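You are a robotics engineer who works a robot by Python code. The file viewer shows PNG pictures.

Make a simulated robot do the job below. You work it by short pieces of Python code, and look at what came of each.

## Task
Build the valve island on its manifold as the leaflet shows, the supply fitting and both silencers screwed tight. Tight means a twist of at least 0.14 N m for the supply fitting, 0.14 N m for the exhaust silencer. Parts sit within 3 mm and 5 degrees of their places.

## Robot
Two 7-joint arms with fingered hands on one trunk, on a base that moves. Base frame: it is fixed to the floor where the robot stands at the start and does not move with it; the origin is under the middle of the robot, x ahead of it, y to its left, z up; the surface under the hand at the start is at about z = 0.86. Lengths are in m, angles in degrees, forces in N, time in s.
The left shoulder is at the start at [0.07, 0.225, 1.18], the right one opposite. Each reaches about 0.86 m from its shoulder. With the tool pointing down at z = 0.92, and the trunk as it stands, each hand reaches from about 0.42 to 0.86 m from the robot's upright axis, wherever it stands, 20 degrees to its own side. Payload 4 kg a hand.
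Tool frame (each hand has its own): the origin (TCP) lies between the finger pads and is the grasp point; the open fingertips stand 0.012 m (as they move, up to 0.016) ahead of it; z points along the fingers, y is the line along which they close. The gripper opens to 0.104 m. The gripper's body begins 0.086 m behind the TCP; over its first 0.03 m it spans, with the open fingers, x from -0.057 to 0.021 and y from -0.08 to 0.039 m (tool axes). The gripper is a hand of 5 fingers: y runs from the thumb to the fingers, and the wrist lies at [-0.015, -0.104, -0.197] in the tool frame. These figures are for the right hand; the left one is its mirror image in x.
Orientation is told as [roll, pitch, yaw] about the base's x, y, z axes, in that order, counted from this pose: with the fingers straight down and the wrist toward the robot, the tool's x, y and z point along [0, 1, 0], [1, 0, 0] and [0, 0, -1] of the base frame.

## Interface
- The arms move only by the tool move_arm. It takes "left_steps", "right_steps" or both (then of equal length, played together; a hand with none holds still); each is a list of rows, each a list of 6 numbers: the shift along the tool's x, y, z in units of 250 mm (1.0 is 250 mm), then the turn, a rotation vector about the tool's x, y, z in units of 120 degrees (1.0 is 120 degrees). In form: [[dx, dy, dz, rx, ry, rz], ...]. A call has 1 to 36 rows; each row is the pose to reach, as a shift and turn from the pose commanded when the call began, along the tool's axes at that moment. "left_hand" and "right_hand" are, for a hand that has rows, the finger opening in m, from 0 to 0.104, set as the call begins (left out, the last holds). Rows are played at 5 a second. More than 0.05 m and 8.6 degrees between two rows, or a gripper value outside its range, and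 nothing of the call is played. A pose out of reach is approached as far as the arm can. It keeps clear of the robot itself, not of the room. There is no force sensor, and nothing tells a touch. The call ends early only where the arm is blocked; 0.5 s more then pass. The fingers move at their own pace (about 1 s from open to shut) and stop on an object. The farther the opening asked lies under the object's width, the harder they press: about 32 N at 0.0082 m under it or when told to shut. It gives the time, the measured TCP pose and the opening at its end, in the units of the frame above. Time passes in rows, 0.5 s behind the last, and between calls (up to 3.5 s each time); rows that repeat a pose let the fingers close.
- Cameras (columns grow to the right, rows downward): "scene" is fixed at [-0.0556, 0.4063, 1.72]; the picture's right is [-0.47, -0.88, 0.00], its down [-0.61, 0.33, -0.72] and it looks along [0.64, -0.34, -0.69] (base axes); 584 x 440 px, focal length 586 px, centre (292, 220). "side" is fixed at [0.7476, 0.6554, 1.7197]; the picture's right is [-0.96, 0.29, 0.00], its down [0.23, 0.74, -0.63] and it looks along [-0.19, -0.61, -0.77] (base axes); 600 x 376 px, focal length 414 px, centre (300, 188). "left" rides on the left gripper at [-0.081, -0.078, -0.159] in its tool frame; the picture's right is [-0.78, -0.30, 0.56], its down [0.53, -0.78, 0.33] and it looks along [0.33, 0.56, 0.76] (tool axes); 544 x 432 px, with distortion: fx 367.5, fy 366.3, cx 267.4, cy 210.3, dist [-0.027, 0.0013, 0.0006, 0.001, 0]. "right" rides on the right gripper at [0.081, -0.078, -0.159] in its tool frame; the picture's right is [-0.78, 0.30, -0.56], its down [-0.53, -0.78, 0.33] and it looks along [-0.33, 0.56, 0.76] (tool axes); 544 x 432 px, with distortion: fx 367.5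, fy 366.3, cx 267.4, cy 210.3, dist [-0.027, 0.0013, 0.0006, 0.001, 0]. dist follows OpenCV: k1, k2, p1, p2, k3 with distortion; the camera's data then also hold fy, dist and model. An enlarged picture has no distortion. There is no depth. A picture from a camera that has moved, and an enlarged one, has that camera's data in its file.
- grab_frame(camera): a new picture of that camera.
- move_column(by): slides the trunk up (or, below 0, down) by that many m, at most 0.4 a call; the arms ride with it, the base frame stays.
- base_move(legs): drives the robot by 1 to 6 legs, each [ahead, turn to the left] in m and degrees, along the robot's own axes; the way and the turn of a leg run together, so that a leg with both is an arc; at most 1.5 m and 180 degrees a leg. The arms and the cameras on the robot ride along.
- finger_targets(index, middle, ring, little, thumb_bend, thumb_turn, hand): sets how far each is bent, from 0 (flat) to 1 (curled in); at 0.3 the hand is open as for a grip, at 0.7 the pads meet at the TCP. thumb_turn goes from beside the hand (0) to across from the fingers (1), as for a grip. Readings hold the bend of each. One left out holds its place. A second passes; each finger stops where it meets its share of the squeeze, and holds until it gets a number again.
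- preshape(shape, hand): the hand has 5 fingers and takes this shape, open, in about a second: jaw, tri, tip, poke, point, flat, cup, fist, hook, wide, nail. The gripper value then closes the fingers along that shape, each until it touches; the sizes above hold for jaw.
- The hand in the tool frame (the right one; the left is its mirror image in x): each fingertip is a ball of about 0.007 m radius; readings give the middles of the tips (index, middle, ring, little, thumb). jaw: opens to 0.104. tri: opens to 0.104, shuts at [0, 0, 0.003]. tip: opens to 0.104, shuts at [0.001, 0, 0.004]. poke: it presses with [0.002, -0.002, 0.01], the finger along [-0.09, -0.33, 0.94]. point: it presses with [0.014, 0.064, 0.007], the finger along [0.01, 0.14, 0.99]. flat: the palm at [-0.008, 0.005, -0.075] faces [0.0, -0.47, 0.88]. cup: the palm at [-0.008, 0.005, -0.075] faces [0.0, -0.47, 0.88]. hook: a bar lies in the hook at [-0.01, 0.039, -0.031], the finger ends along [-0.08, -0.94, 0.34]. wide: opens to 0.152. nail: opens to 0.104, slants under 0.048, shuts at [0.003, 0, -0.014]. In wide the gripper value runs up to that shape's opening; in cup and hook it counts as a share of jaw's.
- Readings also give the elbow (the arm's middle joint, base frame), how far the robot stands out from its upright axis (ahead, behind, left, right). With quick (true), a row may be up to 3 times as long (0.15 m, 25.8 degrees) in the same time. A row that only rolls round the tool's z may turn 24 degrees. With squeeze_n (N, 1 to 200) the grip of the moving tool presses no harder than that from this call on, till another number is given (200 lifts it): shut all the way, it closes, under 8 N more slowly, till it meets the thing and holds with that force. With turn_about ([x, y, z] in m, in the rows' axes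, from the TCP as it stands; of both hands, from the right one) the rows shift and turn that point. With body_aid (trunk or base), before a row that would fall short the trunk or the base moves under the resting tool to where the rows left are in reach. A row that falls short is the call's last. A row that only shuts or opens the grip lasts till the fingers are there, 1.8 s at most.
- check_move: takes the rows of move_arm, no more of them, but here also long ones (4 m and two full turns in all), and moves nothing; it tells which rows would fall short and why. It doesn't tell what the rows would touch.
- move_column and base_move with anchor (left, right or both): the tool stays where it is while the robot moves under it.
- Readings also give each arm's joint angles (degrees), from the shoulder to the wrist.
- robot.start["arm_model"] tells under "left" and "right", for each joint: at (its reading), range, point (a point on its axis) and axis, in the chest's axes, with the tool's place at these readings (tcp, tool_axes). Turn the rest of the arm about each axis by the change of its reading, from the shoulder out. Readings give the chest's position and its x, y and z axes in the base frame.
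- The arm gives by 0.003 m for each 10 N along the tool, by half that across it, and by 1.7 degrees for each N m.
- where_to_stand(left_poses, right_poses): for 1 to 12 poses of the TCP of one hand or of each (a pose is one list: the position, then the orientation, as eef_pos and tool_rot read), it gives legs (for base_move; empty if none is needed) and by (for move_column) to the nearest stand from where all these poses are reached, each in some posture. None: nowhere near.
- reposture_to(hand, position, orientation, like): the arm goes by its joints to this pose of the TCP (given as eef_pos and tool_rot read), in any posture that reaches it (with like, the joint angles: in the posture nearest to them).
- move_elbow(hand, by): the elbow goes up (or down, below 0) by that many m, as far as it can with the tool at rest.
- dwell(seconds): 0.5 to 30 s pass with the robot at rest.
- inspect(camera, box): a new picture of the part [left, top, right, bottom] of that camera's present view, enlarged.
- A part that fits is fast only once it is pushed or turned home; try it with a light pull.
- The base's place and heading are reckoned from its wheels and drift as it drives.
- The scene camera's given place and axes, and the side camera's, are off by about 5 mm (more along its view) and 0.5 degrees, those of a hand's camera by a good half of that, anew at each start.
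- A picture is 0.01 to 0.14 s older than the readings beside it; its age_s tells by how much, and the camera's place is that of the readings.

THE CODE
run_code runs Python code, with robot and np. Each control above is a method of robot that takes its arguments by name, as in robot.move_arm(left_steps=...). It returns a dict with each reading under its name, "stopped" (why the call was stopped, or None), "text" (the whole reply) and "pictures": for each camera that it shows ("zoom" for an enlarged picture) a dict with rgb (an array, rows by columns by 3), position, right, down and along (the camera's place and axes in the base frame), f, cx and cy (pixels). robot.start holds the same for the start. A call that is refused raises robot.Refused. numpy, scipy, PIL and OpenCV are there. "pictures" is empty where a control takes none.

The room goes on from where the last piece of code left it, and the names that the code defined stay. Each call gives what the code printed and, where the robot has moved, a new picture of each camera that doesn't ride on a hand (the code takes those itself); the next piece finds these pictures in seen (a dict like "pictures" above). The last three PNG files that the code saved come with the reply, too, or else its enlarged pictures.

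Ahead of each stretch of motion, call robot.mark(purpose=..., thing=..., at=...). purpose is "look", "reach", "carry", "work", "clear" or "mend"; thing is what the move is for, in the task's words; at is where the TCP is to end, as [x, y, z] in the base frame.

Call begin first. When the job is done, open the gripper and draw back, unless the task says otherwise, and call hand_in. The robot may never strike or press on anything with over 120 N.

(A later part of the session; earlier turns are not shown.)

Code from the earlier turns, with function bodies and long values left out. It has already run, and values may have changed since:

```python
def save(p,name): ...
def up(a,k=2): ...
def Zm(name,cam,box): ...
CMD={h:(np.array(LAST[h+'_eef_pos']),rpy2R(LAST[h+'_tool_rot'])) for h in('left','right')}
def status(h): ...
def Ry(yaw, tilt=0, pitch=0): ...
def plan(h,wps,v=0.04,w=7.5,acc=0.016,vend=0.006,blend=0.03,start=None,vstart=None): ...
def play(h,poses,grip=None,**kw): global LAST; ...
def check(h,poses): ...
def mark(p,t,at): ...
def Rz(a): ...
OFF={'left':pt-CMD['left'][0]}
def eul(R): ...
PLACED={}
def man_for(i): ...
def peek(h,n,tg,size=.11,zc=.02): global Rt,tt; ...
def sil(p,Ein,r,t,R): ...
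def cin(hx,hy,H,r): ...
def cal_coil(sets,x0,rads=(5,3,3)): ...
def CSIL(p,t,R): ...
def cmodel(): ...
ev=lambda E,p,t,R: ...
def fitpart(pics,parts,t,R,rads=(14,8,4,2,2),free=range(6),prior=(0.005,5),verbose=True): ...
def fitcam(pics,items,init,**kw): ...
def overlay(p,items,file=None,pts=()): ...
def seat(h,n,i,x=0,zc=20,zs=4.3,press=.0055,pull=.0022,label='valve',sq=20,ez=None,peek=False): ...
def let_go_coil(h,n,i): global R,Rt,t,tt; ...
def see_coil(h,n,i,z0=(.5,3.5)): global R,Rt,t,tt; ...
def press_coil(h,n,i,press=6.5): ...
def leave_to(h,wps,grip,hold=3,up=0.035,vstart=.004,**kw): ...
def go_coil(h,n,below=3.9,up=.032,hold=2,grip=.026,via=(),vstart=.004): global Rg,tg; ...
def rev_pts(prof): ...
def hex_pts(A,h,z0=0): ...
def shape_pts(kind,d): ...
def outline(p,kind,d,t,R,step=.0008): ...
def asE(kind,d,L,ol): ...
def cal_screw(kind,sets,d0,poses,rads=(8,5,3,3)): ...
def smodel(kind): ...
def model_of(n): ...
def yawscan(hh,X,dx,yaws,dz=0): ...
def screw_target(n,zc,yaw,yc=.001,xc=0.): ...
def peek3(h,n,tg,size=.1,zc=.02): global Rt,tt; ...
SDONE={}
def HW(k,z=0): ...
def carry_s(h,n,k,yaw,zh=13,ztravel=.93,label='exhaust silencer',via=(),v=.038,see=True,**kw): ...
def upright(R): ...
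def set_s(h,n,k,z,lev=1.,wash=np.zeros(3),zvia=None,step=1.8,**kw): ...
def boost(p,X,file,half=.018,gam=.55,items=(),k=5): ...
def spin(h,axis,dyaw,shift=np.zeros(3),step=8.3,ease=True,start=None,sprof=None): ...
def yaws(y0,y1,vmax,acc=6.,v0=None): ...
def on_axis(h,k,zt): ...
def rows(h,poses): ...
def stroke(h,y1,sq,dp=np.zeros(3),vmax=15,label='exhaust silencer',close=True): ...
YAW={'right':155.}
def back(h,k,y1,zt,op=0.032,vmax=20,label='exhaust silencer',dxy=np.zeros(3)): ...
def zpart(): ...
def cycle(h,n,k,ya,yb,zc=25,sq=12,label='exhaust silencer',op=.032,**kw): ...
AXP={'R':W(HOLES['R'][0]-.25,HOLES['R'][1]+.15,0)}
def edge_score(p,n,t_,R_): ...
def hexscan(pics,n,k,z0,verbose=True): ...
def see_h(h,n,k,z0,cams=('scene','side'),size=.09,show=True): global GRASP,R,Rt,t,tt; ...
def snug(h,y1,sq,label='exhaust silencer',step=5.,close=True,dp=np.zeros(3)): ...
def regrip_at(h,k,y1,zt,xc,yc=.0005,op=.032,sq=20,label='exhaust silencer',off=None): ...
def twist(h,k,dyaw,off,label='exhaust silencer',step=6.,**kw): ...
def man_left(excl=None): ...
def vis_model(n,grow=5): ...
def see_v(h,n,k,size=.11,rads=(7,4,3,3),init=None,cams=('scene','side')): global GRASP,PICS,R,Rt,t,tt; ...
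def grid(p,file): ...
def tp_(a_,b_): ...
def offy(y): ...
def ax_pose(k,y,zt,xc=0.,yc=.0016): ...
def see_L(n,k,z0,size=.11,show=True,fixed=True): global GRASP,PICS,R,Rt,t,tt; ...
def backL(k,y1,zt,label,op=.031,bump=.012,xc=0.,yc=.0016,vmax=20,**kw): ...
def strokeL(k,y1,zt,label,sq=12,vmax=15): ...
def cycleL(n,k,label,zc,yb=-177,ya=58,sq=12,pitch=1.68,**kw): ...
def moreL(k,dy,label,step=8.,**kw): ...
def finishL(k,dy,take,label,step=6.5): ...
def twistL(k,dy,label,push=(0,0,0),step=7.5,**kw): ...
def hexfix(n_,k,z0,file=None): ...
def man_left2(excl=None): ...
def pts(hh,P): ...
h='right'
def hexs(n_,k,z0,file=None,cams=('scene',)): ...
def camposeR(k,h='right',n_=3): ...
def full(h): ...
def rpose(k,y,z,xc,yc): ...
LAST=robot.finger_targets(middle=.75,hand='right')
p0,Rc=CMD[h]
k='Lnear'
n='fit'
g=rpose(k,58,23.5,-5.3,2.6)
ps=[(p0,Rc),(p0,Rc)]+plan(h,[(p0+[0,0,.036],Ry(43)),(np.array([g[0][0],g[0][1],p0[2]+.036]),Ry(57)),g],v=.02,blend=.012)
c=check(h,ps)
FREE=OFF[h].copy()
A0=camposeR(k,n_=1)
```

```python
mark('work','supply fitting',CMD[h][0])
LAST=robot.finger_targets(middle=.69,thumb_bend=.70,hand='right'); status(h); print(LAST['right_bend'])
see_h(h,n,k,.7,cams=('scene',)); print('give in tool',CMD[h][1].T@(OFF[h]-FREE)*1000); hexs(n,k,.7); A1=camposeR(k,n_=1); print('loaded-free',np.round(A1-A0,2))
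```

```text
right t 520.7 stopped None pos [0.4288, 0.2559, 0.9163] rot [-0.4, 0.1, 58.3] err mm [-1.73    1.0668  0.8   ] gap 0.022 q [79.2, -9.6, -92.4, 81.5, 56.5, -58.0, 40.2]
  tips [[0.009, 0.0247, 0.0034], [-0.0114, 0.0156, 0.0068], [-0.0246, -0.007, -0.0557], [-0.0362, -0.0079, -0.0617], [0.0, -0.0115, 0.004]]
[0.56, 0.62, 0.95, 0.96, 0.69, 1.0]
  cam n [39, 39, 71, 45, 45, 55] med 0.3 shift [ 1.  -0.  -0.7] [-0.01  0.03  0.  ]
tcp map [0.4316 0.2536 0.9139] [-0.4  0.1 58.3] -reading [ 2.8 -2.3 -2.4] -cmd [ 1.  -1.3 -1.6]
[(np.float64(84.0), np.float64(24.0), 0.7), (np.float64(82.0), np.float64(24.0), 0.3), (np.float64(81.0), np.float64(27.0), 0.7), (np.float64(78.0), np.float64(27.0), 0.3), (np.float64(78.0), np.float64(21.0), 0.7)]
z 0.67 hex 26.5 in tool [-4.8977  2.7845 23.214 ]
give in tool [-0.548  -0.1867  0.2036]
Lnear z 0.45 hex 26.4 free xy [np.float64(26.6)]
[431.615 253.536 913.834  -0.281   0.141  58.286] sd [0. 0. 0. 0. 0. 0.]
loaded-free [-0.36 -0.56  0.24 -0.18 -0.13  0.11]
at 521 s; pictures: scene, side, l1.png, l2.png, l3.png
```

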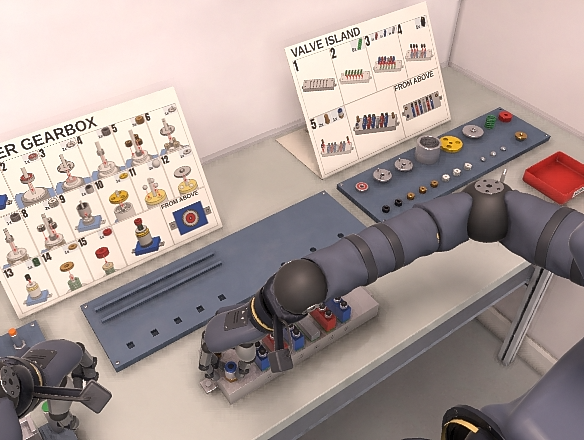

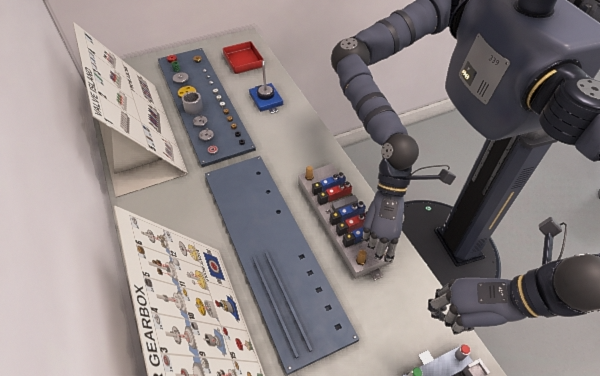

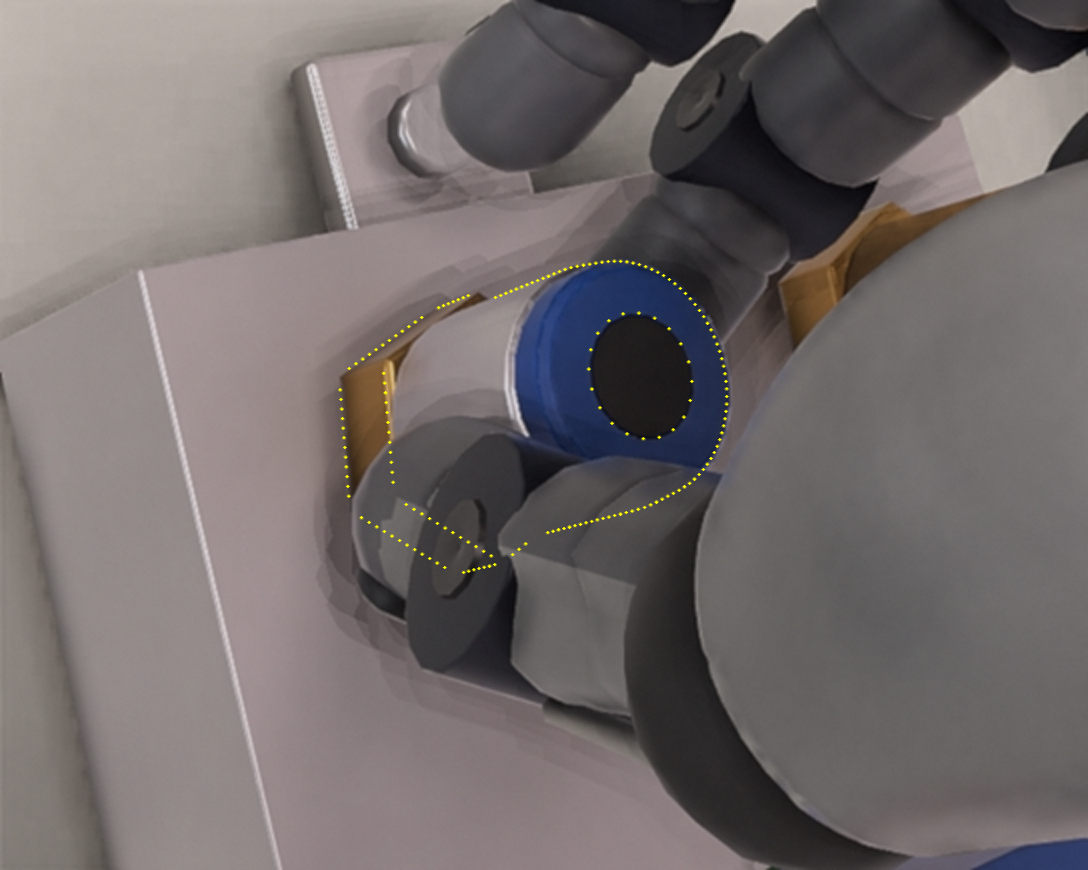

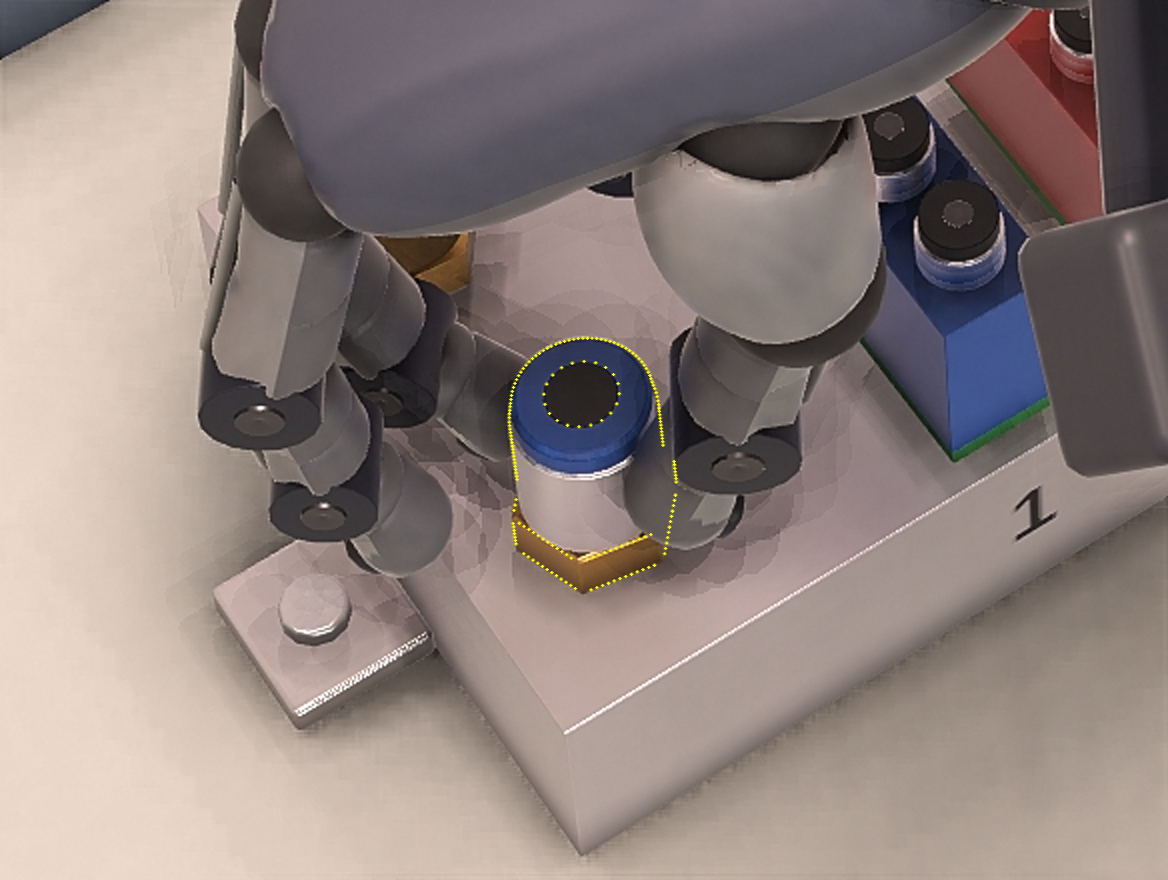

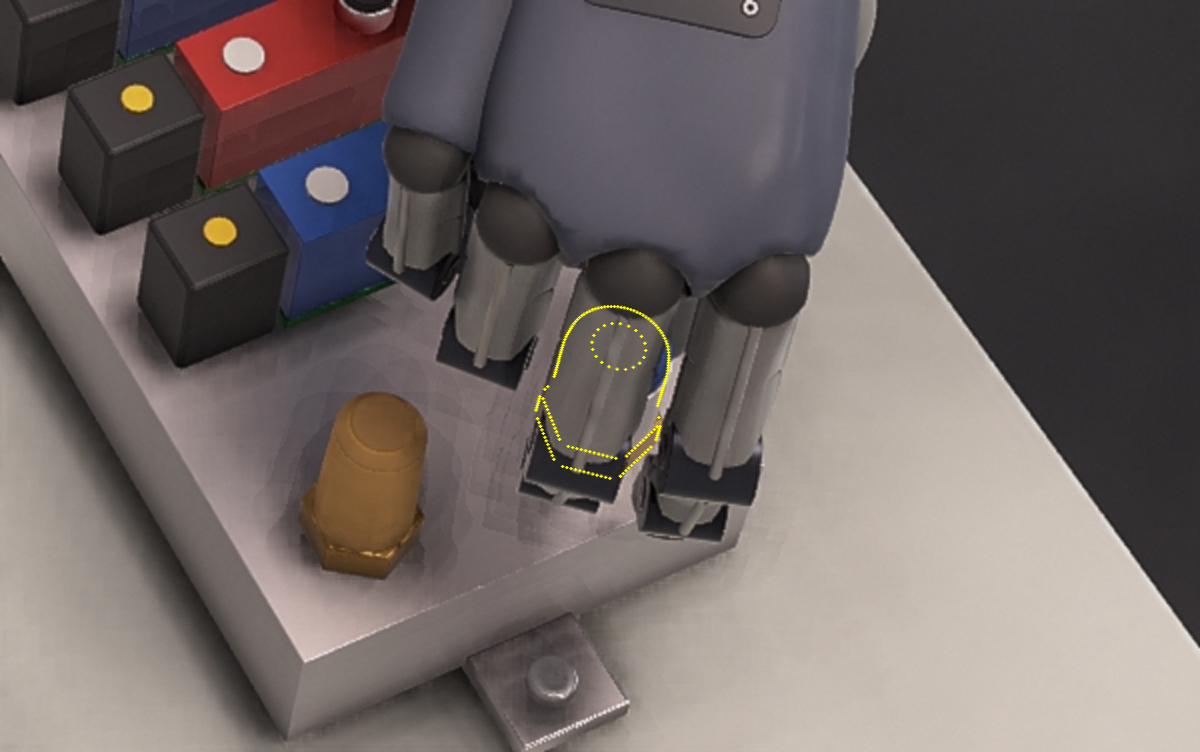

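```python
ps=[rpose(k,y,23.5,x,2.6) for y,x in [(52,-5.5),(46,-5.9),(40,-6.4)]]; c=check(h,ps); assert c.startswith('every row'),c
mark('work','supply fitting',ps[-1][0]); play(h,ps); YAW[h]=40; status(h); print(LAST['right_bend'])
see_h(h,n,k,.7,cams=('scene',)); print('give in tool',CMD[h][1].T@(OFF[h]-FREE)*1000); hexs(n,k,.7); A2=camposeR(k,n_=1)
```

```text
right t 522.0 stopped None pos [0.4285, 0.2582, 0.9165] rot [0.0, -0.3, 40.4] err mm [-1.7969  0.739   1.    ] gap 0.0235 q [78.8, -13.0, -93.3, 82.3, 46.8, -68.0, 62.5]
  tips [[0.009, 0.0247, 0.0034], [-0.0112, 0.0162, 0.0067], [-0.0246, -0.007, -0.0557], [-0.0362, -0.0079, -0.0617], [-0.0029, -0.0123, 0.0036]]
[0.56, 0.61, 0.95, 0.96, 0.69, 1.0]
  cam n [30, 30, 60, 46, 46, 50, 10] med 0.68 shift [ 0.6 -0.9 -1.9] [ 0.18 -0.11 -0.11]
tcp map [0.4312 0.255  0.9126] [ 0.1 -0.5 40.3] -reading [ 2.7 -3.2 -3.9] -cmd [ 0.9 -2.5 -2.9]
[(np.float64(68.0), np.float64(24.0), 0.3), (np.float64(66.0), np.float64(27.0), 0.7), (np.float64(65.0), np.float64(27.0), 0.3), (np.float64(65.0), np.float64(21.0), 0.3), (np.float64(64.0), np.float64(24.0), 0.7)]
z 0.56 hex 27.0 in tool [-5.2849  3.3399 22.0562]
give in tool [-1.4345 -0.8961  1.4641]
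Lnear z 0.48 hex 26.7 free xy [np.float64(27.1)]
[431.409 254.946 912.247   0.023  -0.534  40.229] sd [0. 0. 0. 0. 0. 0.]
at 522 s; pictures: scene, side, l1.png, l2.png, l3.png
```

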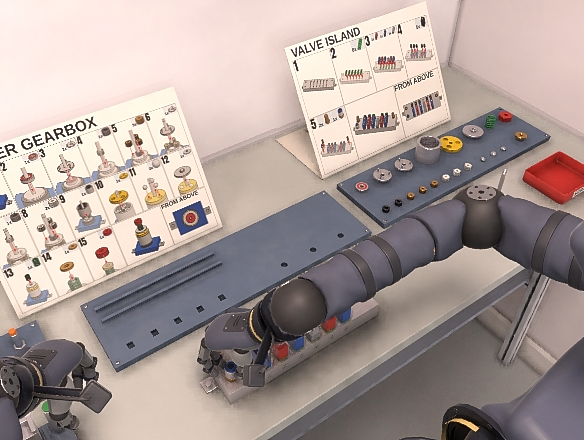

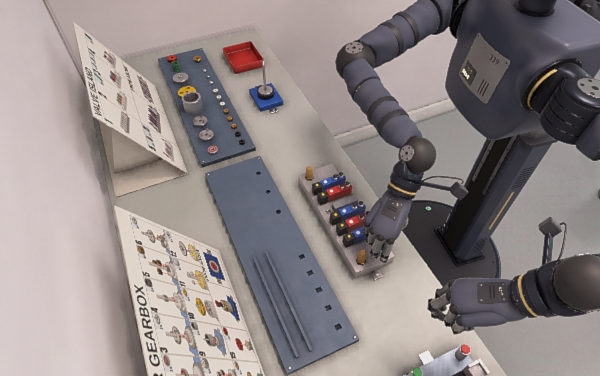

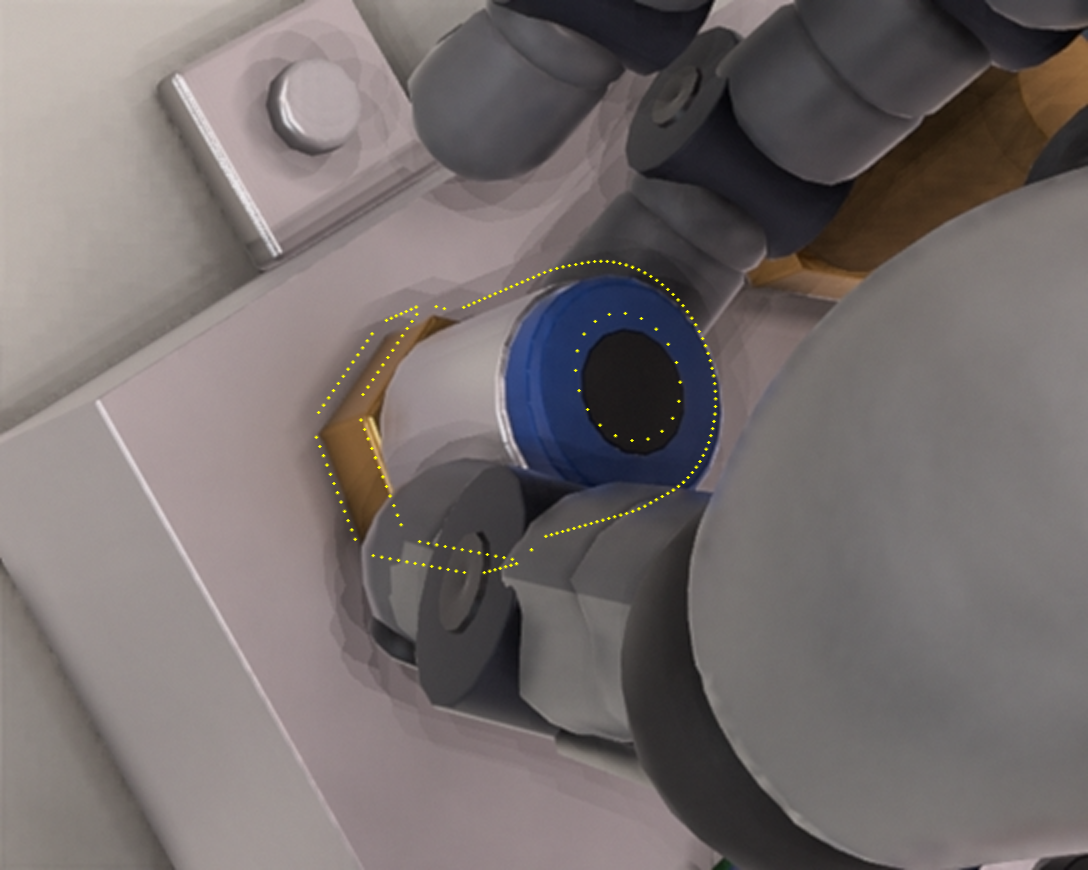

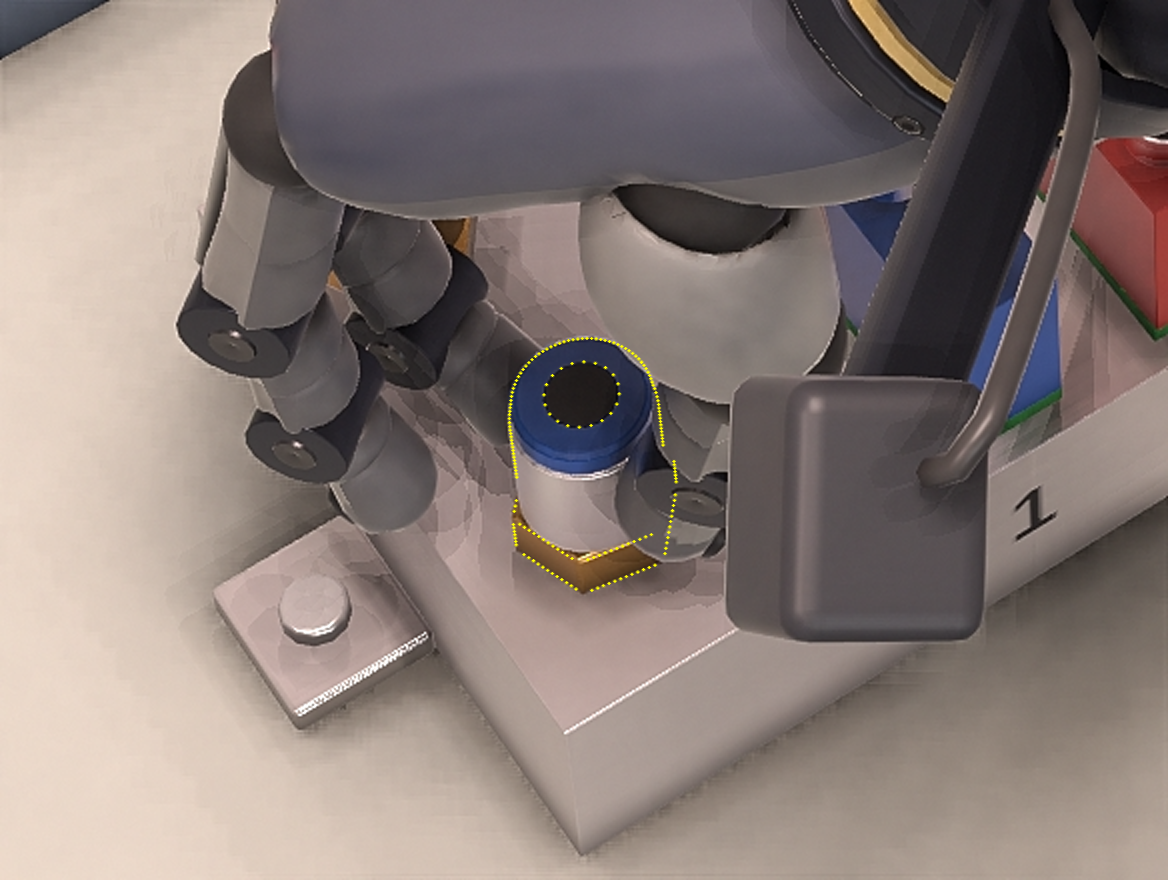

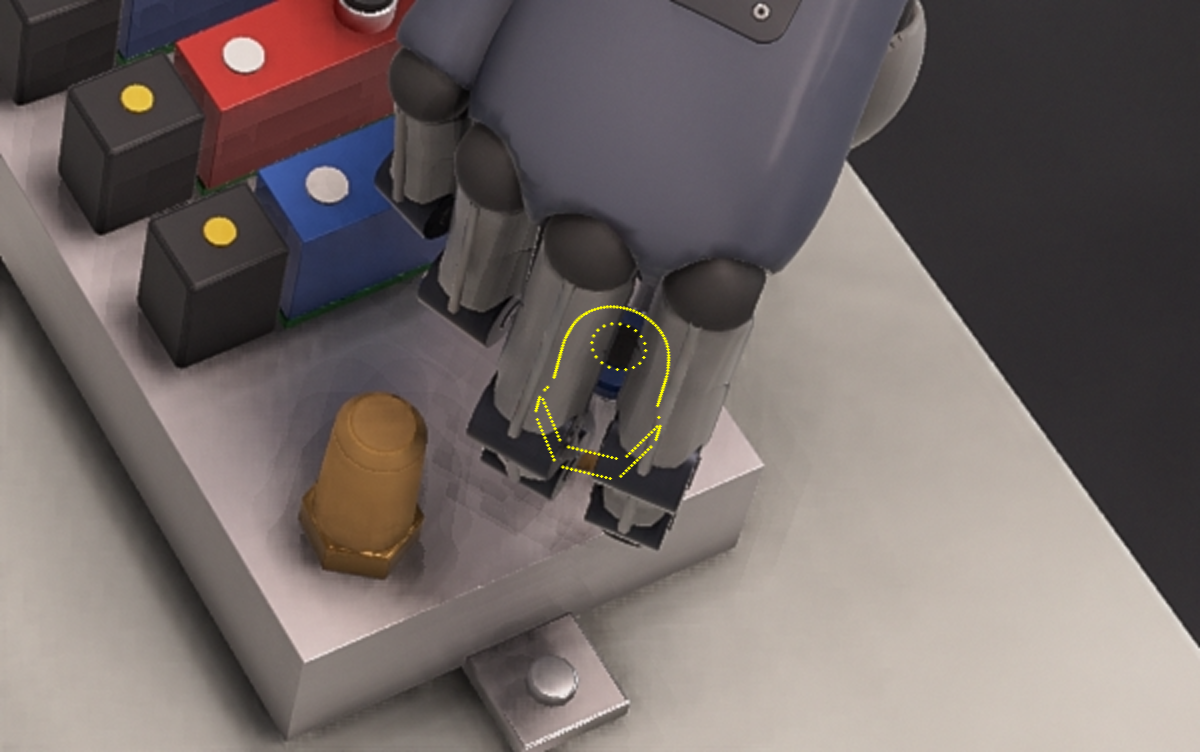

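```python
mark('work','supply fitting',rpose(k,35,23.5,-4.,2.6)[0])
LAST=robot.finger_targets(middle=.75,thumb_bend=.76,hand='right'); status(h); print(LAST['right_bend'])
tips=np.array(LAST['right_fingertips'])
if tips[1,1]-tips[4,1]>.02:
    ps=[rpose(k,y,23.5,x,2.6) for y,x in [(37.5,-5.2),(35,-4.)]]; c=check(h,ps); assert c.startswith('every row'),c
    play(h,ps); YAW[h]=35; status(h); print(LAST['right_bend'])
SDONE['Lnear']='fit'; PLACED['Lnear']=(AXP['Lnear']+[0,0,.0005],Rz(27.))
see_h(h,n,k,.7,cams=('scene',)); print('give in tool',CMD[h][1].T@(OFF[h]-FREE)*1000); hexs(n,k,.7);
```

```text
right t 522.9 stopped None pos [0.4277, 0.2572, 0.9156] rot [0.0, -0.1, 40.3] err mm [-2.5969 -0.261   0.1   ] gap 0.0207 q [78.7, -12.9, -93.3, 82.4, 46.9, -68.1, 62.5]
  tips [[0.009, 0.0247, 0.0034], [-0.0123, 0.0168, 0.0064], [-0.0246, -0.007, -0.0557], [-0.0362, -0.0079, -0.0617], [-0.001, -0.0104, 0.0036]]
[0.56, 0.61, 0.95, 0.96, 0.69, 1.0]
right t 523.6 stopped None pos [0.4272, 0.2585, 0.9145] rot [0.2, -0.2, 35.5] err mm [-4.7783  2.4851 -1.    ] gap 0.0216 q [78.4, -14.0, -93.2, 81.8, 45.3, -71.1, 67.1]
  tips [[0.009, 0.0247, 0.0034], [-0.0123, 0.0168, 0.0064], [-0.0246, -0.007, -0.0557], [-0.0362, -0.0079, -0.0617], [-0.0024, -0.0099, 0.003]]
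[0.56, 0.61, 0.95, 0.96, 0.68, 1.0]
  cam n [22, 22, 83, 123, 29, 29, 35, 14, 119, 12] med 0.53 shift [0.4 0.2 0.6] [ 0.07 -0.05  0.2 ]
tcp map [0.4298 0.2561 0.9125] [ 0.2 -0.3 35.7] -reading [ 2.6 -2.4 -2. ] -cmd [-2.1  0.1 -3. ]
[(np.float64(75.0), np.float64(27.0), 0.7), (np.float64(71.0), np.float64(27.0), 0.3), (np.float64(70.0), np.float64(24.0), 0.3), (np.float64(68.0), np.float64(24.0), 0.7), (np.float64(67.0), np.float64(15.0), 1.1)]
z 0.57 hex 26.0 in tool [-6.753   4.2966 21.9545]
give in tool [ 2.3396 -1.7972  1.5295]
Lnear z 0.56 hex 25.8 free xy [np.float64(27.0)]
at 524 s; pictures: scene, side, l1.png, l2.png, l3.png
```

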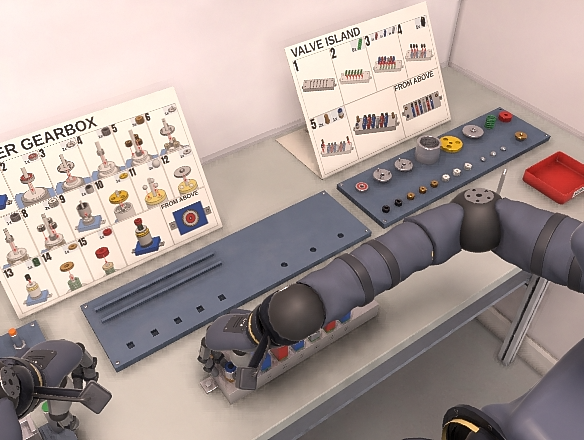

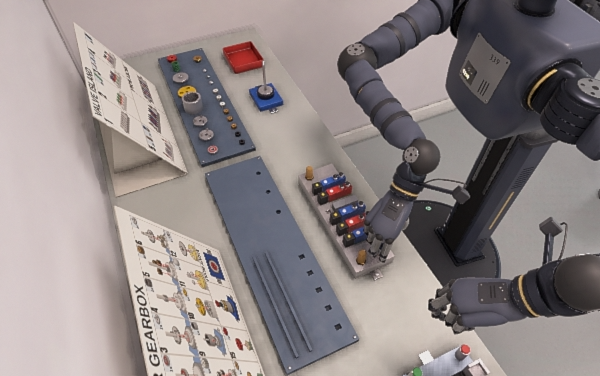

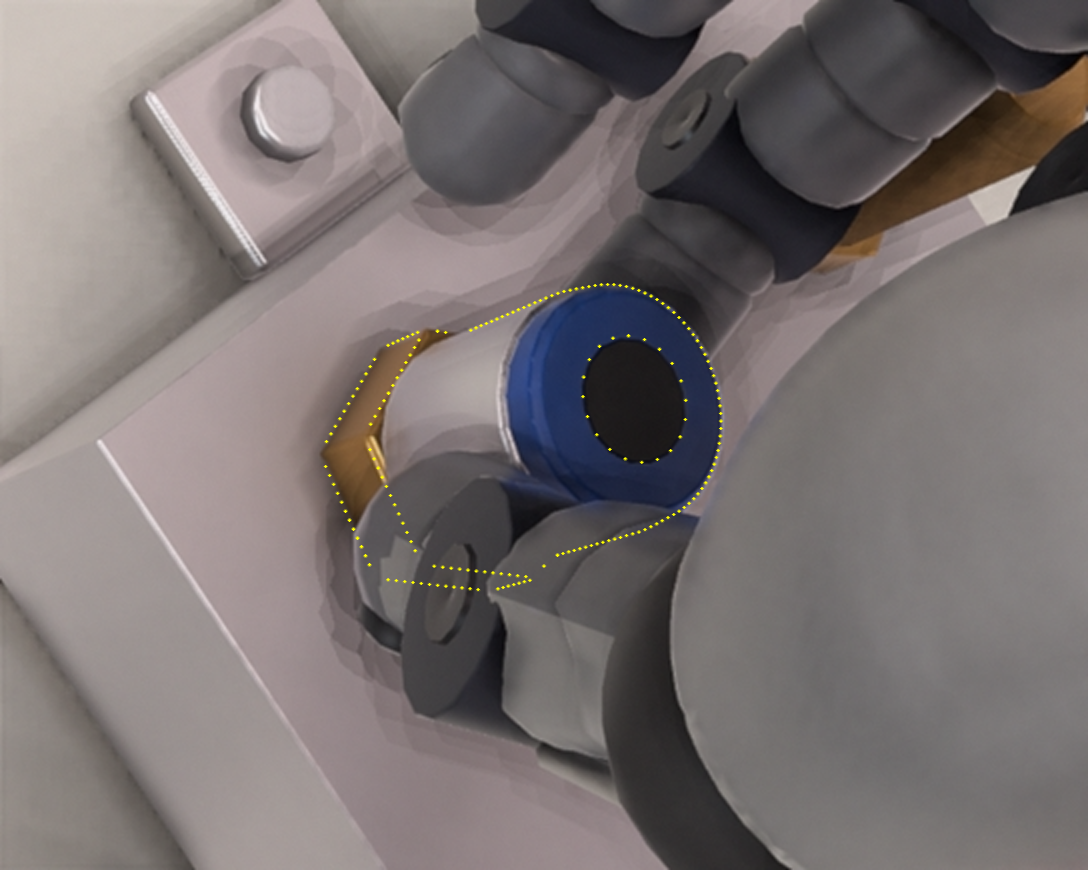

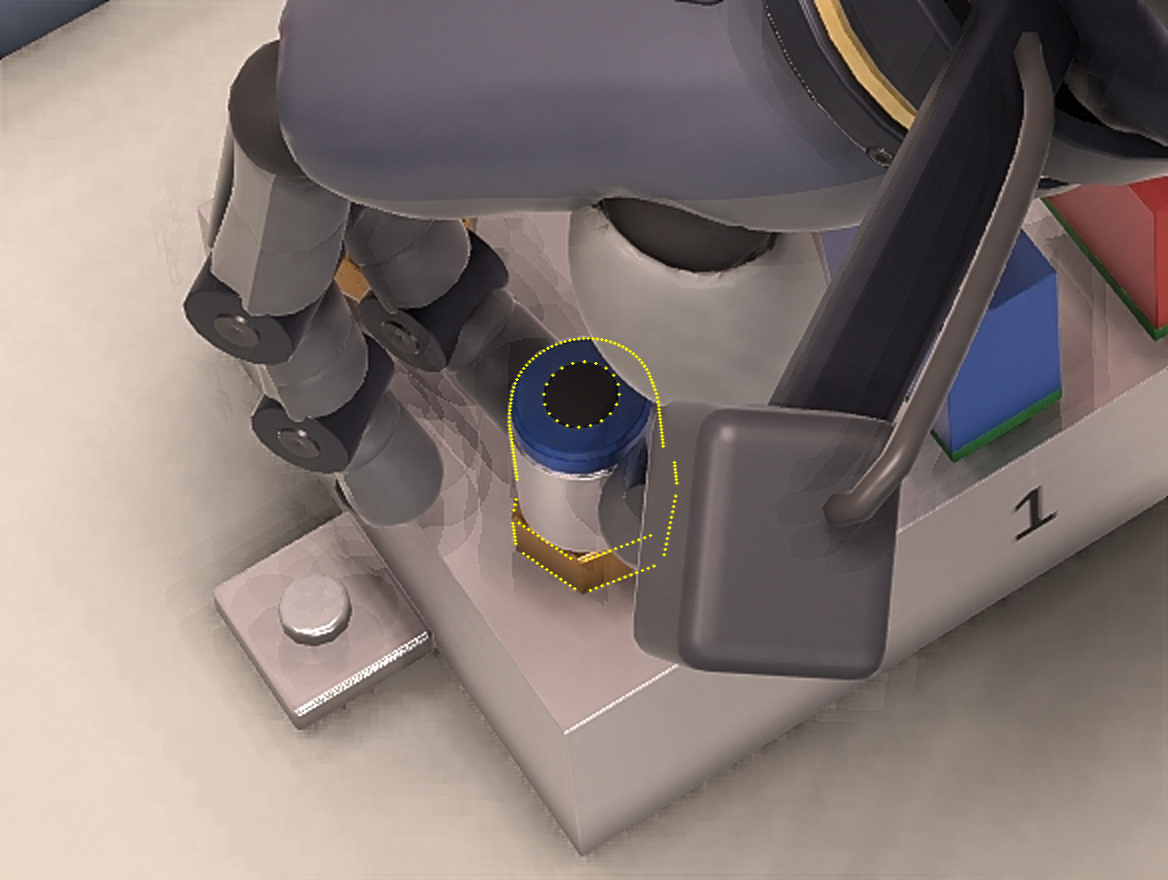

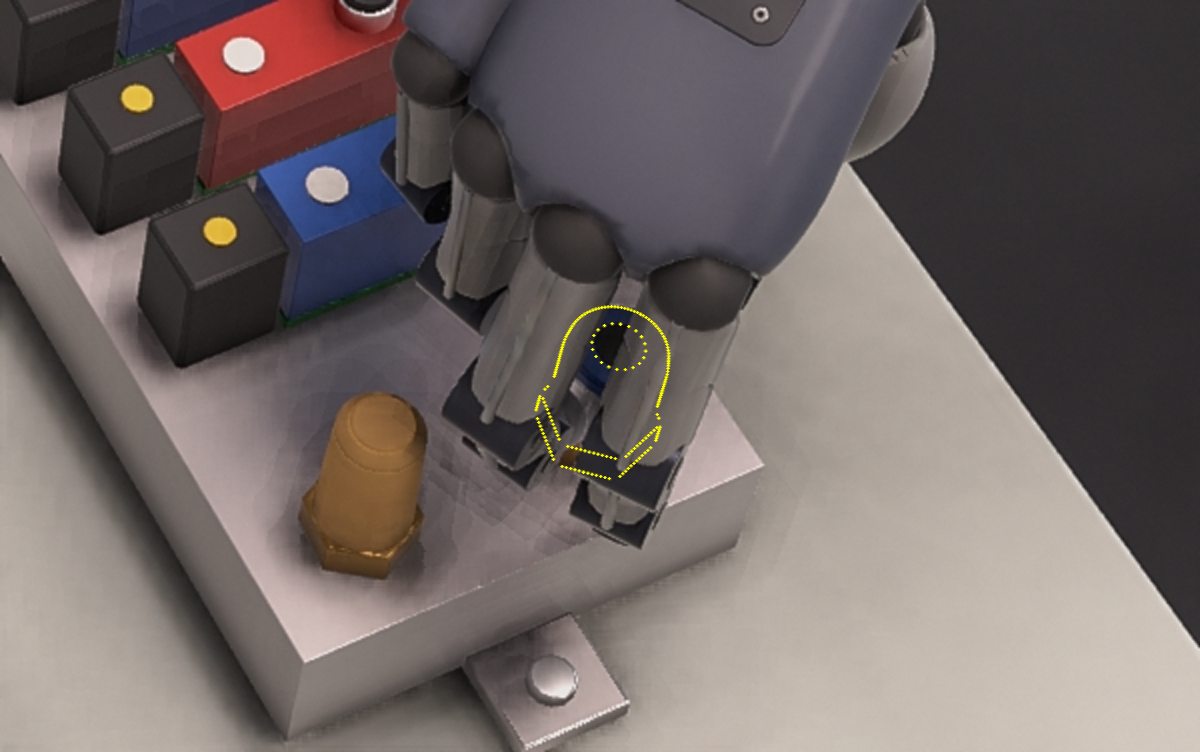

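```python
ps=[rpose(k,35,23.5,-7.2,5.)]; mark('work','supply fitting',ps[-1][0]); play(h,ps); status(h); print(LAST['right_bend'])
LAST=robot.finger_targets(thumb_turn=.92,hand='right'); status(h); print(LAST['right_bend'])
see_h(h,n,k,.7,cams=('scene',)); print('give in tool',CMD[h][1].T@(OFF[h]-FREE)*1000); hexs(n,k,.7);
```

```text
right t 524.0 stopped None pos [0.4268, 0.2585, 0.9144] rot [0.1, 0.0, 35.5] err mm [-1.3769  1.2404 -1.1   ] gap 0.0209 q [78.4, -14.1, -93.3, 82.0, 45.0, -71.4, 67.5]
  tips [[0.009, 0.0247, 0.0034], [-0.0123, 0.0168, 0.0064], [-0.0246, -0.007, -0.0557], [-0.0362, -0.0079, -0.0617], [-0.0024, -0.0099, 0.003]]
[0.56, 0.61, 0.95, 0.96, 0.68, 1.0]
right t 525.2 stopped None pos [0.4307, 0.2598, 0.9148] rot [0.1, -0.2, 35.4] err mm [ 2.5231  2.5404 -0.7   ] gap 0.0034 q [78.3, -14.3, -93.2, 81.5, 44.9, -71.2, 67.3]
  tips [[0.009, 0.0247, 0.0034], [-0.0118, 0.0133, 0.004], [-0.0246, -0.007, -0.0557], [-0.0362, -0.0079, -0.0617], [0.0116, 0.0103, -0.0058]]
[0.56, 0.65, 0.95, 0.96, 0.78, 0.97]
  cam n [27, 27, 58, 79, 36, 36, 20, 14, 88, 13] med 1.32 shift [ 0.2 -2.2 -2. ] [ 0.01 -0.01 -0.01]
tcp map [0.4333 0.2551 0.9104] [ 0.1 -0.2 35.4] -reading [ 2.6 -4.7 -4.4] -cmd [ 5.1 -2.2 -5.1]
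[(np.float64(66.0), np.float64(30.0), 0.3), (np.float64(64.0), np.float64(27.0), 0.7), (np.float64(63.0), np.float64(27.0), 0.3), (np.float64(61.0), np.float64(24.0), 0.7), (np.float64(58.0), np.float64(33.0), 0.3)]
z 0.57 hex 27.4 in tool [-3.8456  2.1406 19.8385]
give in tool [-3.6759  2.8468  3.6537]
Lnear z 0.56 hex 27.7 free xy [np.float64(27.0)]
at 525 s; pictures: scene, side, l1.png, l2.png, l3.png
```

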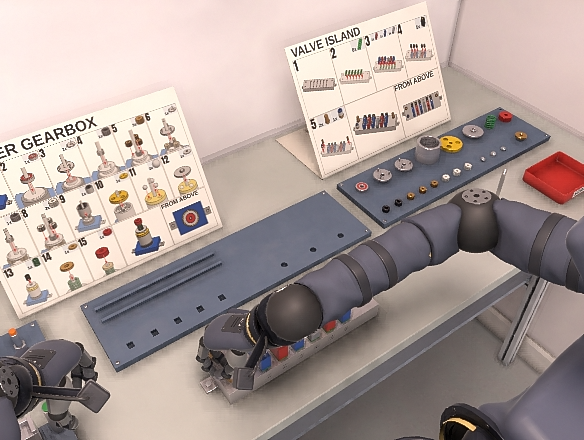

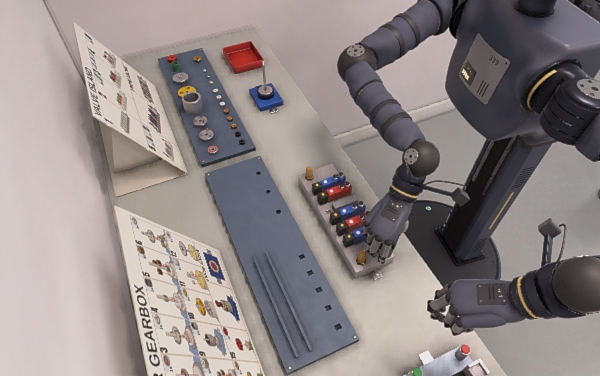

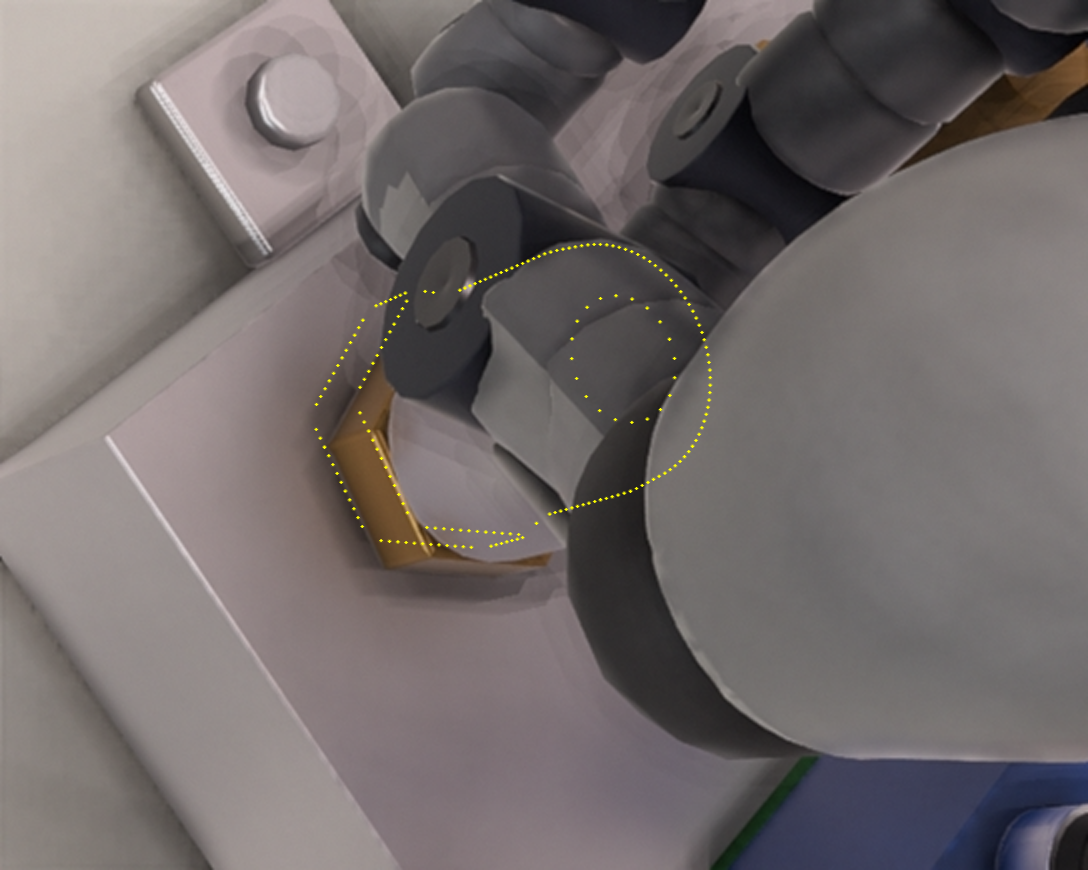

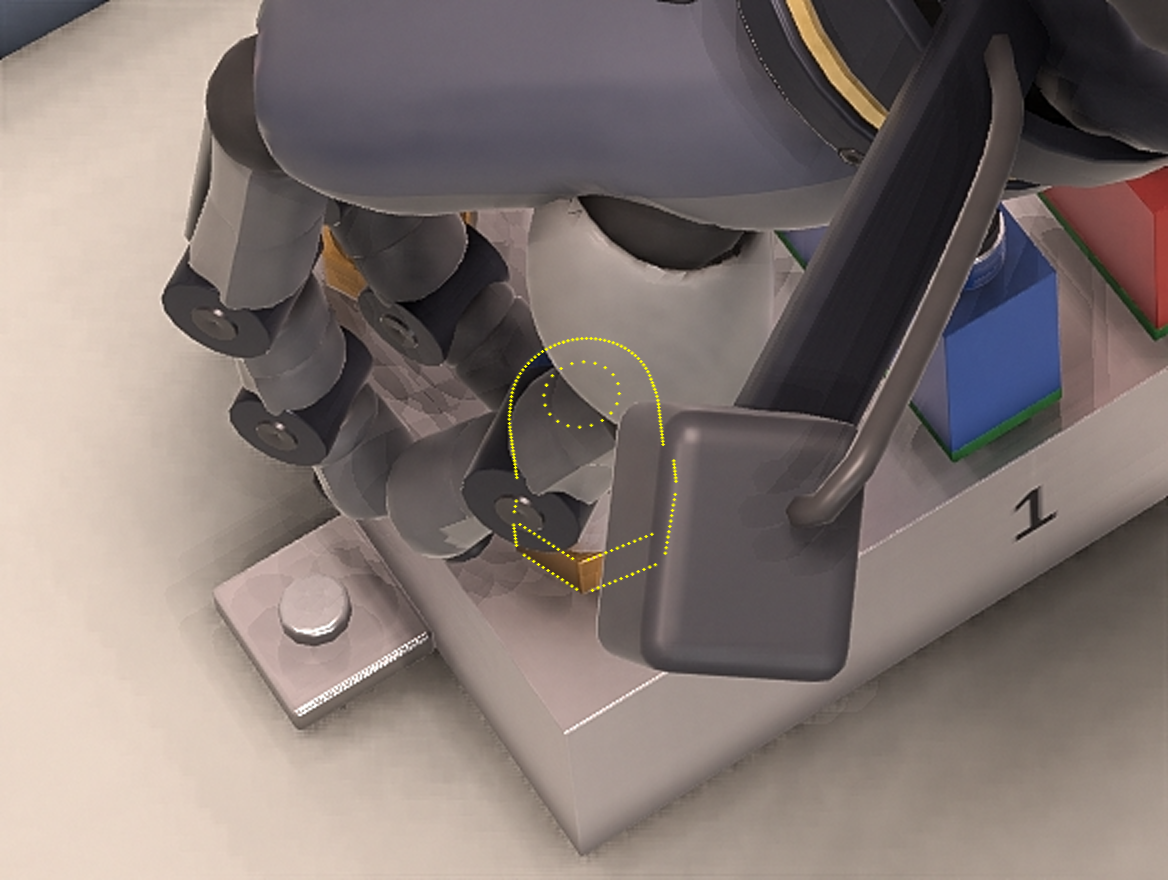

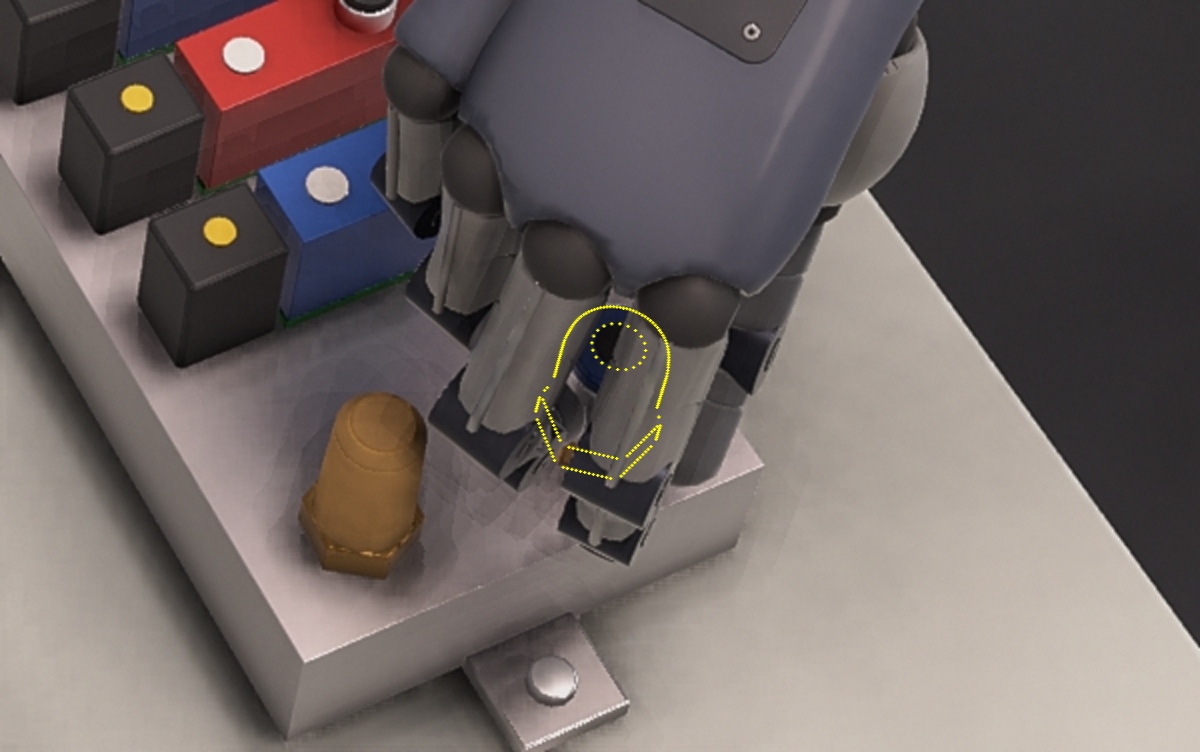

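```python
for nm in ('LOG','LOGF','stub','KEEP'):
    v=globals()[nm]; print(nm,len(v)); 
    if nm.startswith('LOG'):
        for e in (v.items() if isinstance(v,dict) else v): print('  ',str(e)[:200])
import linecache,re
keys=sorted([kk for kk in linecache.cache if re.match(r'code\d+',kk)],key=lambda s:int(s[4:])); print(len(keys),keys[:3],keys[-3:])
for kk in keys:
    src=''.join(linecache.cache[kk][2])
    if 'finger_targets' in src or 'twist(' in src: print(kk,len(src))
```

```text
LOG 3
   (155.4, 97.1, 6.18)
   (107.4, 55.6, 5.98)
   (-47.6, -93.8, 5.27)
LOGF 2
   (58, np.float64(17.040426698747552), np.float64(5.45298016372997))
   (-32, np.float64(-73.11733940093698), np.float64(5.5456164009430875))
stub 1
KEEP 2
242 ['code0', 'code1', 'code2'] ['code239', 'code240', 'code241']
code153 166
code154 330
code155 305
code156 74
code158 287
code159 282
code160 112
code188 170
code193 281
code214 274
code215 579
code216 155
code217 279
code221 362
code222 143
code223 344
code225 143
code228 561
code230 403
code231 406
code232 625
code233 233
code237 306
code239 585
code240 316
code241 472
at 525 s; pictures: none, as the robot has not moved
```

```python
p0,Rc=CMD[h]; end=np.array([.42,-.19,1.03]); mark('clear','supply fitting',end)
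LAST=robot.finger_targets(middle=.55,thumb_bend=.54,hand='right'); status(h); print(LAST['right_bend']); hexs('fit','Lnear',.7)
tips=np.array(LAST['right_fingertips'])
if tips[4,1]<-.012 and tips[1,1]>.018:
    ps=plan(h,[(p0+[0,0,.075],Rc),(np.array([.42,.14,1.02]),Ry(32)),(end,Ry(15))],v=.04,w=7.5); c=check(h,ps); print(len(ps),c); assert c.startswith('every row')
    play(h,ps,.044); status(h); print(LAST['right_bend'])
```

```text
right t 526.2 stopped None pos [0.4267, 0.2589, 0.9135] rot [0.2, -0.1, 35.4] err mm [-1.4769  1.6404 -2.    ] gap 0.0393 q [78.4, -14.3, -93.2, 81.9, 45.0, -71.5, 67.5]
  tips [[0.009, 0.0247, 0.0034], [-0.0111, 0.0265, 0.004], [-0.0246, -0.007, -0.0557], [-0.0362, -0.0079, -0.0617], [0.0102, -0.0299, 0.0024]]
[0.56, 0.55, 0.95, 0.96, 0.55, 0.94]
Lnear z 0.55 hex 25.9 free xy [np.float64(26.3)]
16 every row is in reach
right fingertips at the last pose, as now bent (base frame): [[0.442, -0.173, 1.026], [0.45, -0.192, 1.026], [0.421, -0.214, 1.086], [0.423, -0.225, 1.092], [0.389, -0.186, 1.027]]
right t 529.8 stopped None pos [0.4219, -0.188, 1.0309] rot [0.0, 0.2, 15.2] err mm [1.9 2.  0.9] gap 0.0419 q [85.2, 65.3, -76.0, 137.7, 64.7, -77.9, 58.5]
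  tips [[0.0096, 0.029, 0.0036], [-0.0086, 0.0282, 0.004], [-0.0246, -0.007, -0.0557], [-0.0362, -0.0079, -0.0617], [0.0, -0.0299, 0.0031]]
[0.53, 0.53, 0.95, 0.96, 0.55, 1.0]
at 530 s; pictures: scene, side, 2455_zoom.png
```

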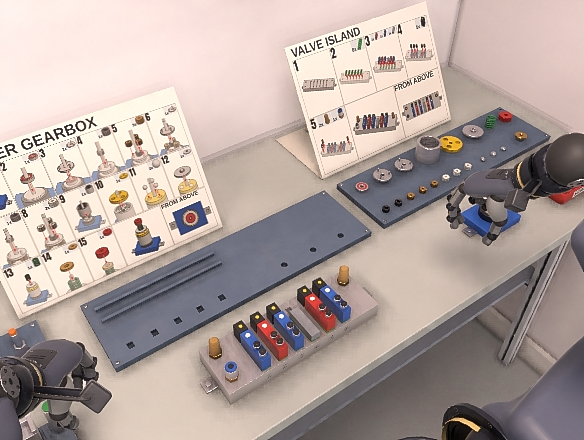

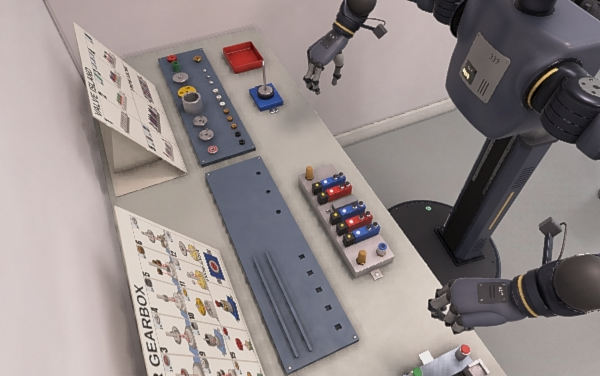

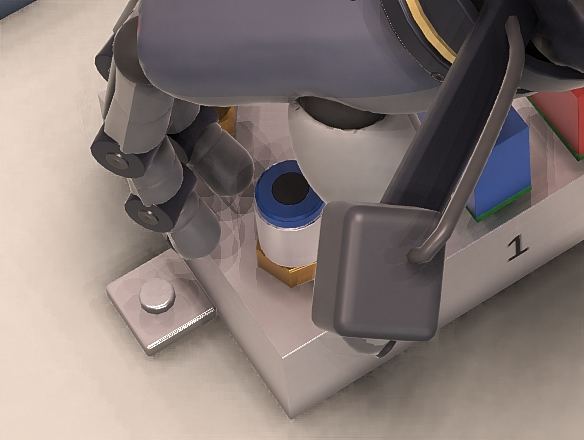

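```python
for n_,k_ in (('fit','Lnear'),('sil1','Lfar'),('sil2','R')): hexs(n_,k_,.7,cams=('scene','side'))
p1=Zm('fin1','scene',[190,255,390,406]); p2=Zm('fin2','side',[250,155,450,285]); p3=Zm('fin3','scene',[305,80,465,180])
save(up(p1['rgb'],2),'l1.png'); save(up(p2['rgb'],2),'l2.png'); save(up(p3['rgb'],2),'l3.png')
```

```text
Lnear z 0.66 hex 26.9 free xy [np.float64(26.9), np.float64(27.0)]
Lfar z 0.7 hex 33.5 free xy [np.float64(32.6), np.float64(32.4)]
R z 1.03 hex 43.4 free xy [np.float64(43.4), np.float64(43.8)]
at 530 s; pictures: l1.png, l2.png, l3.png
```

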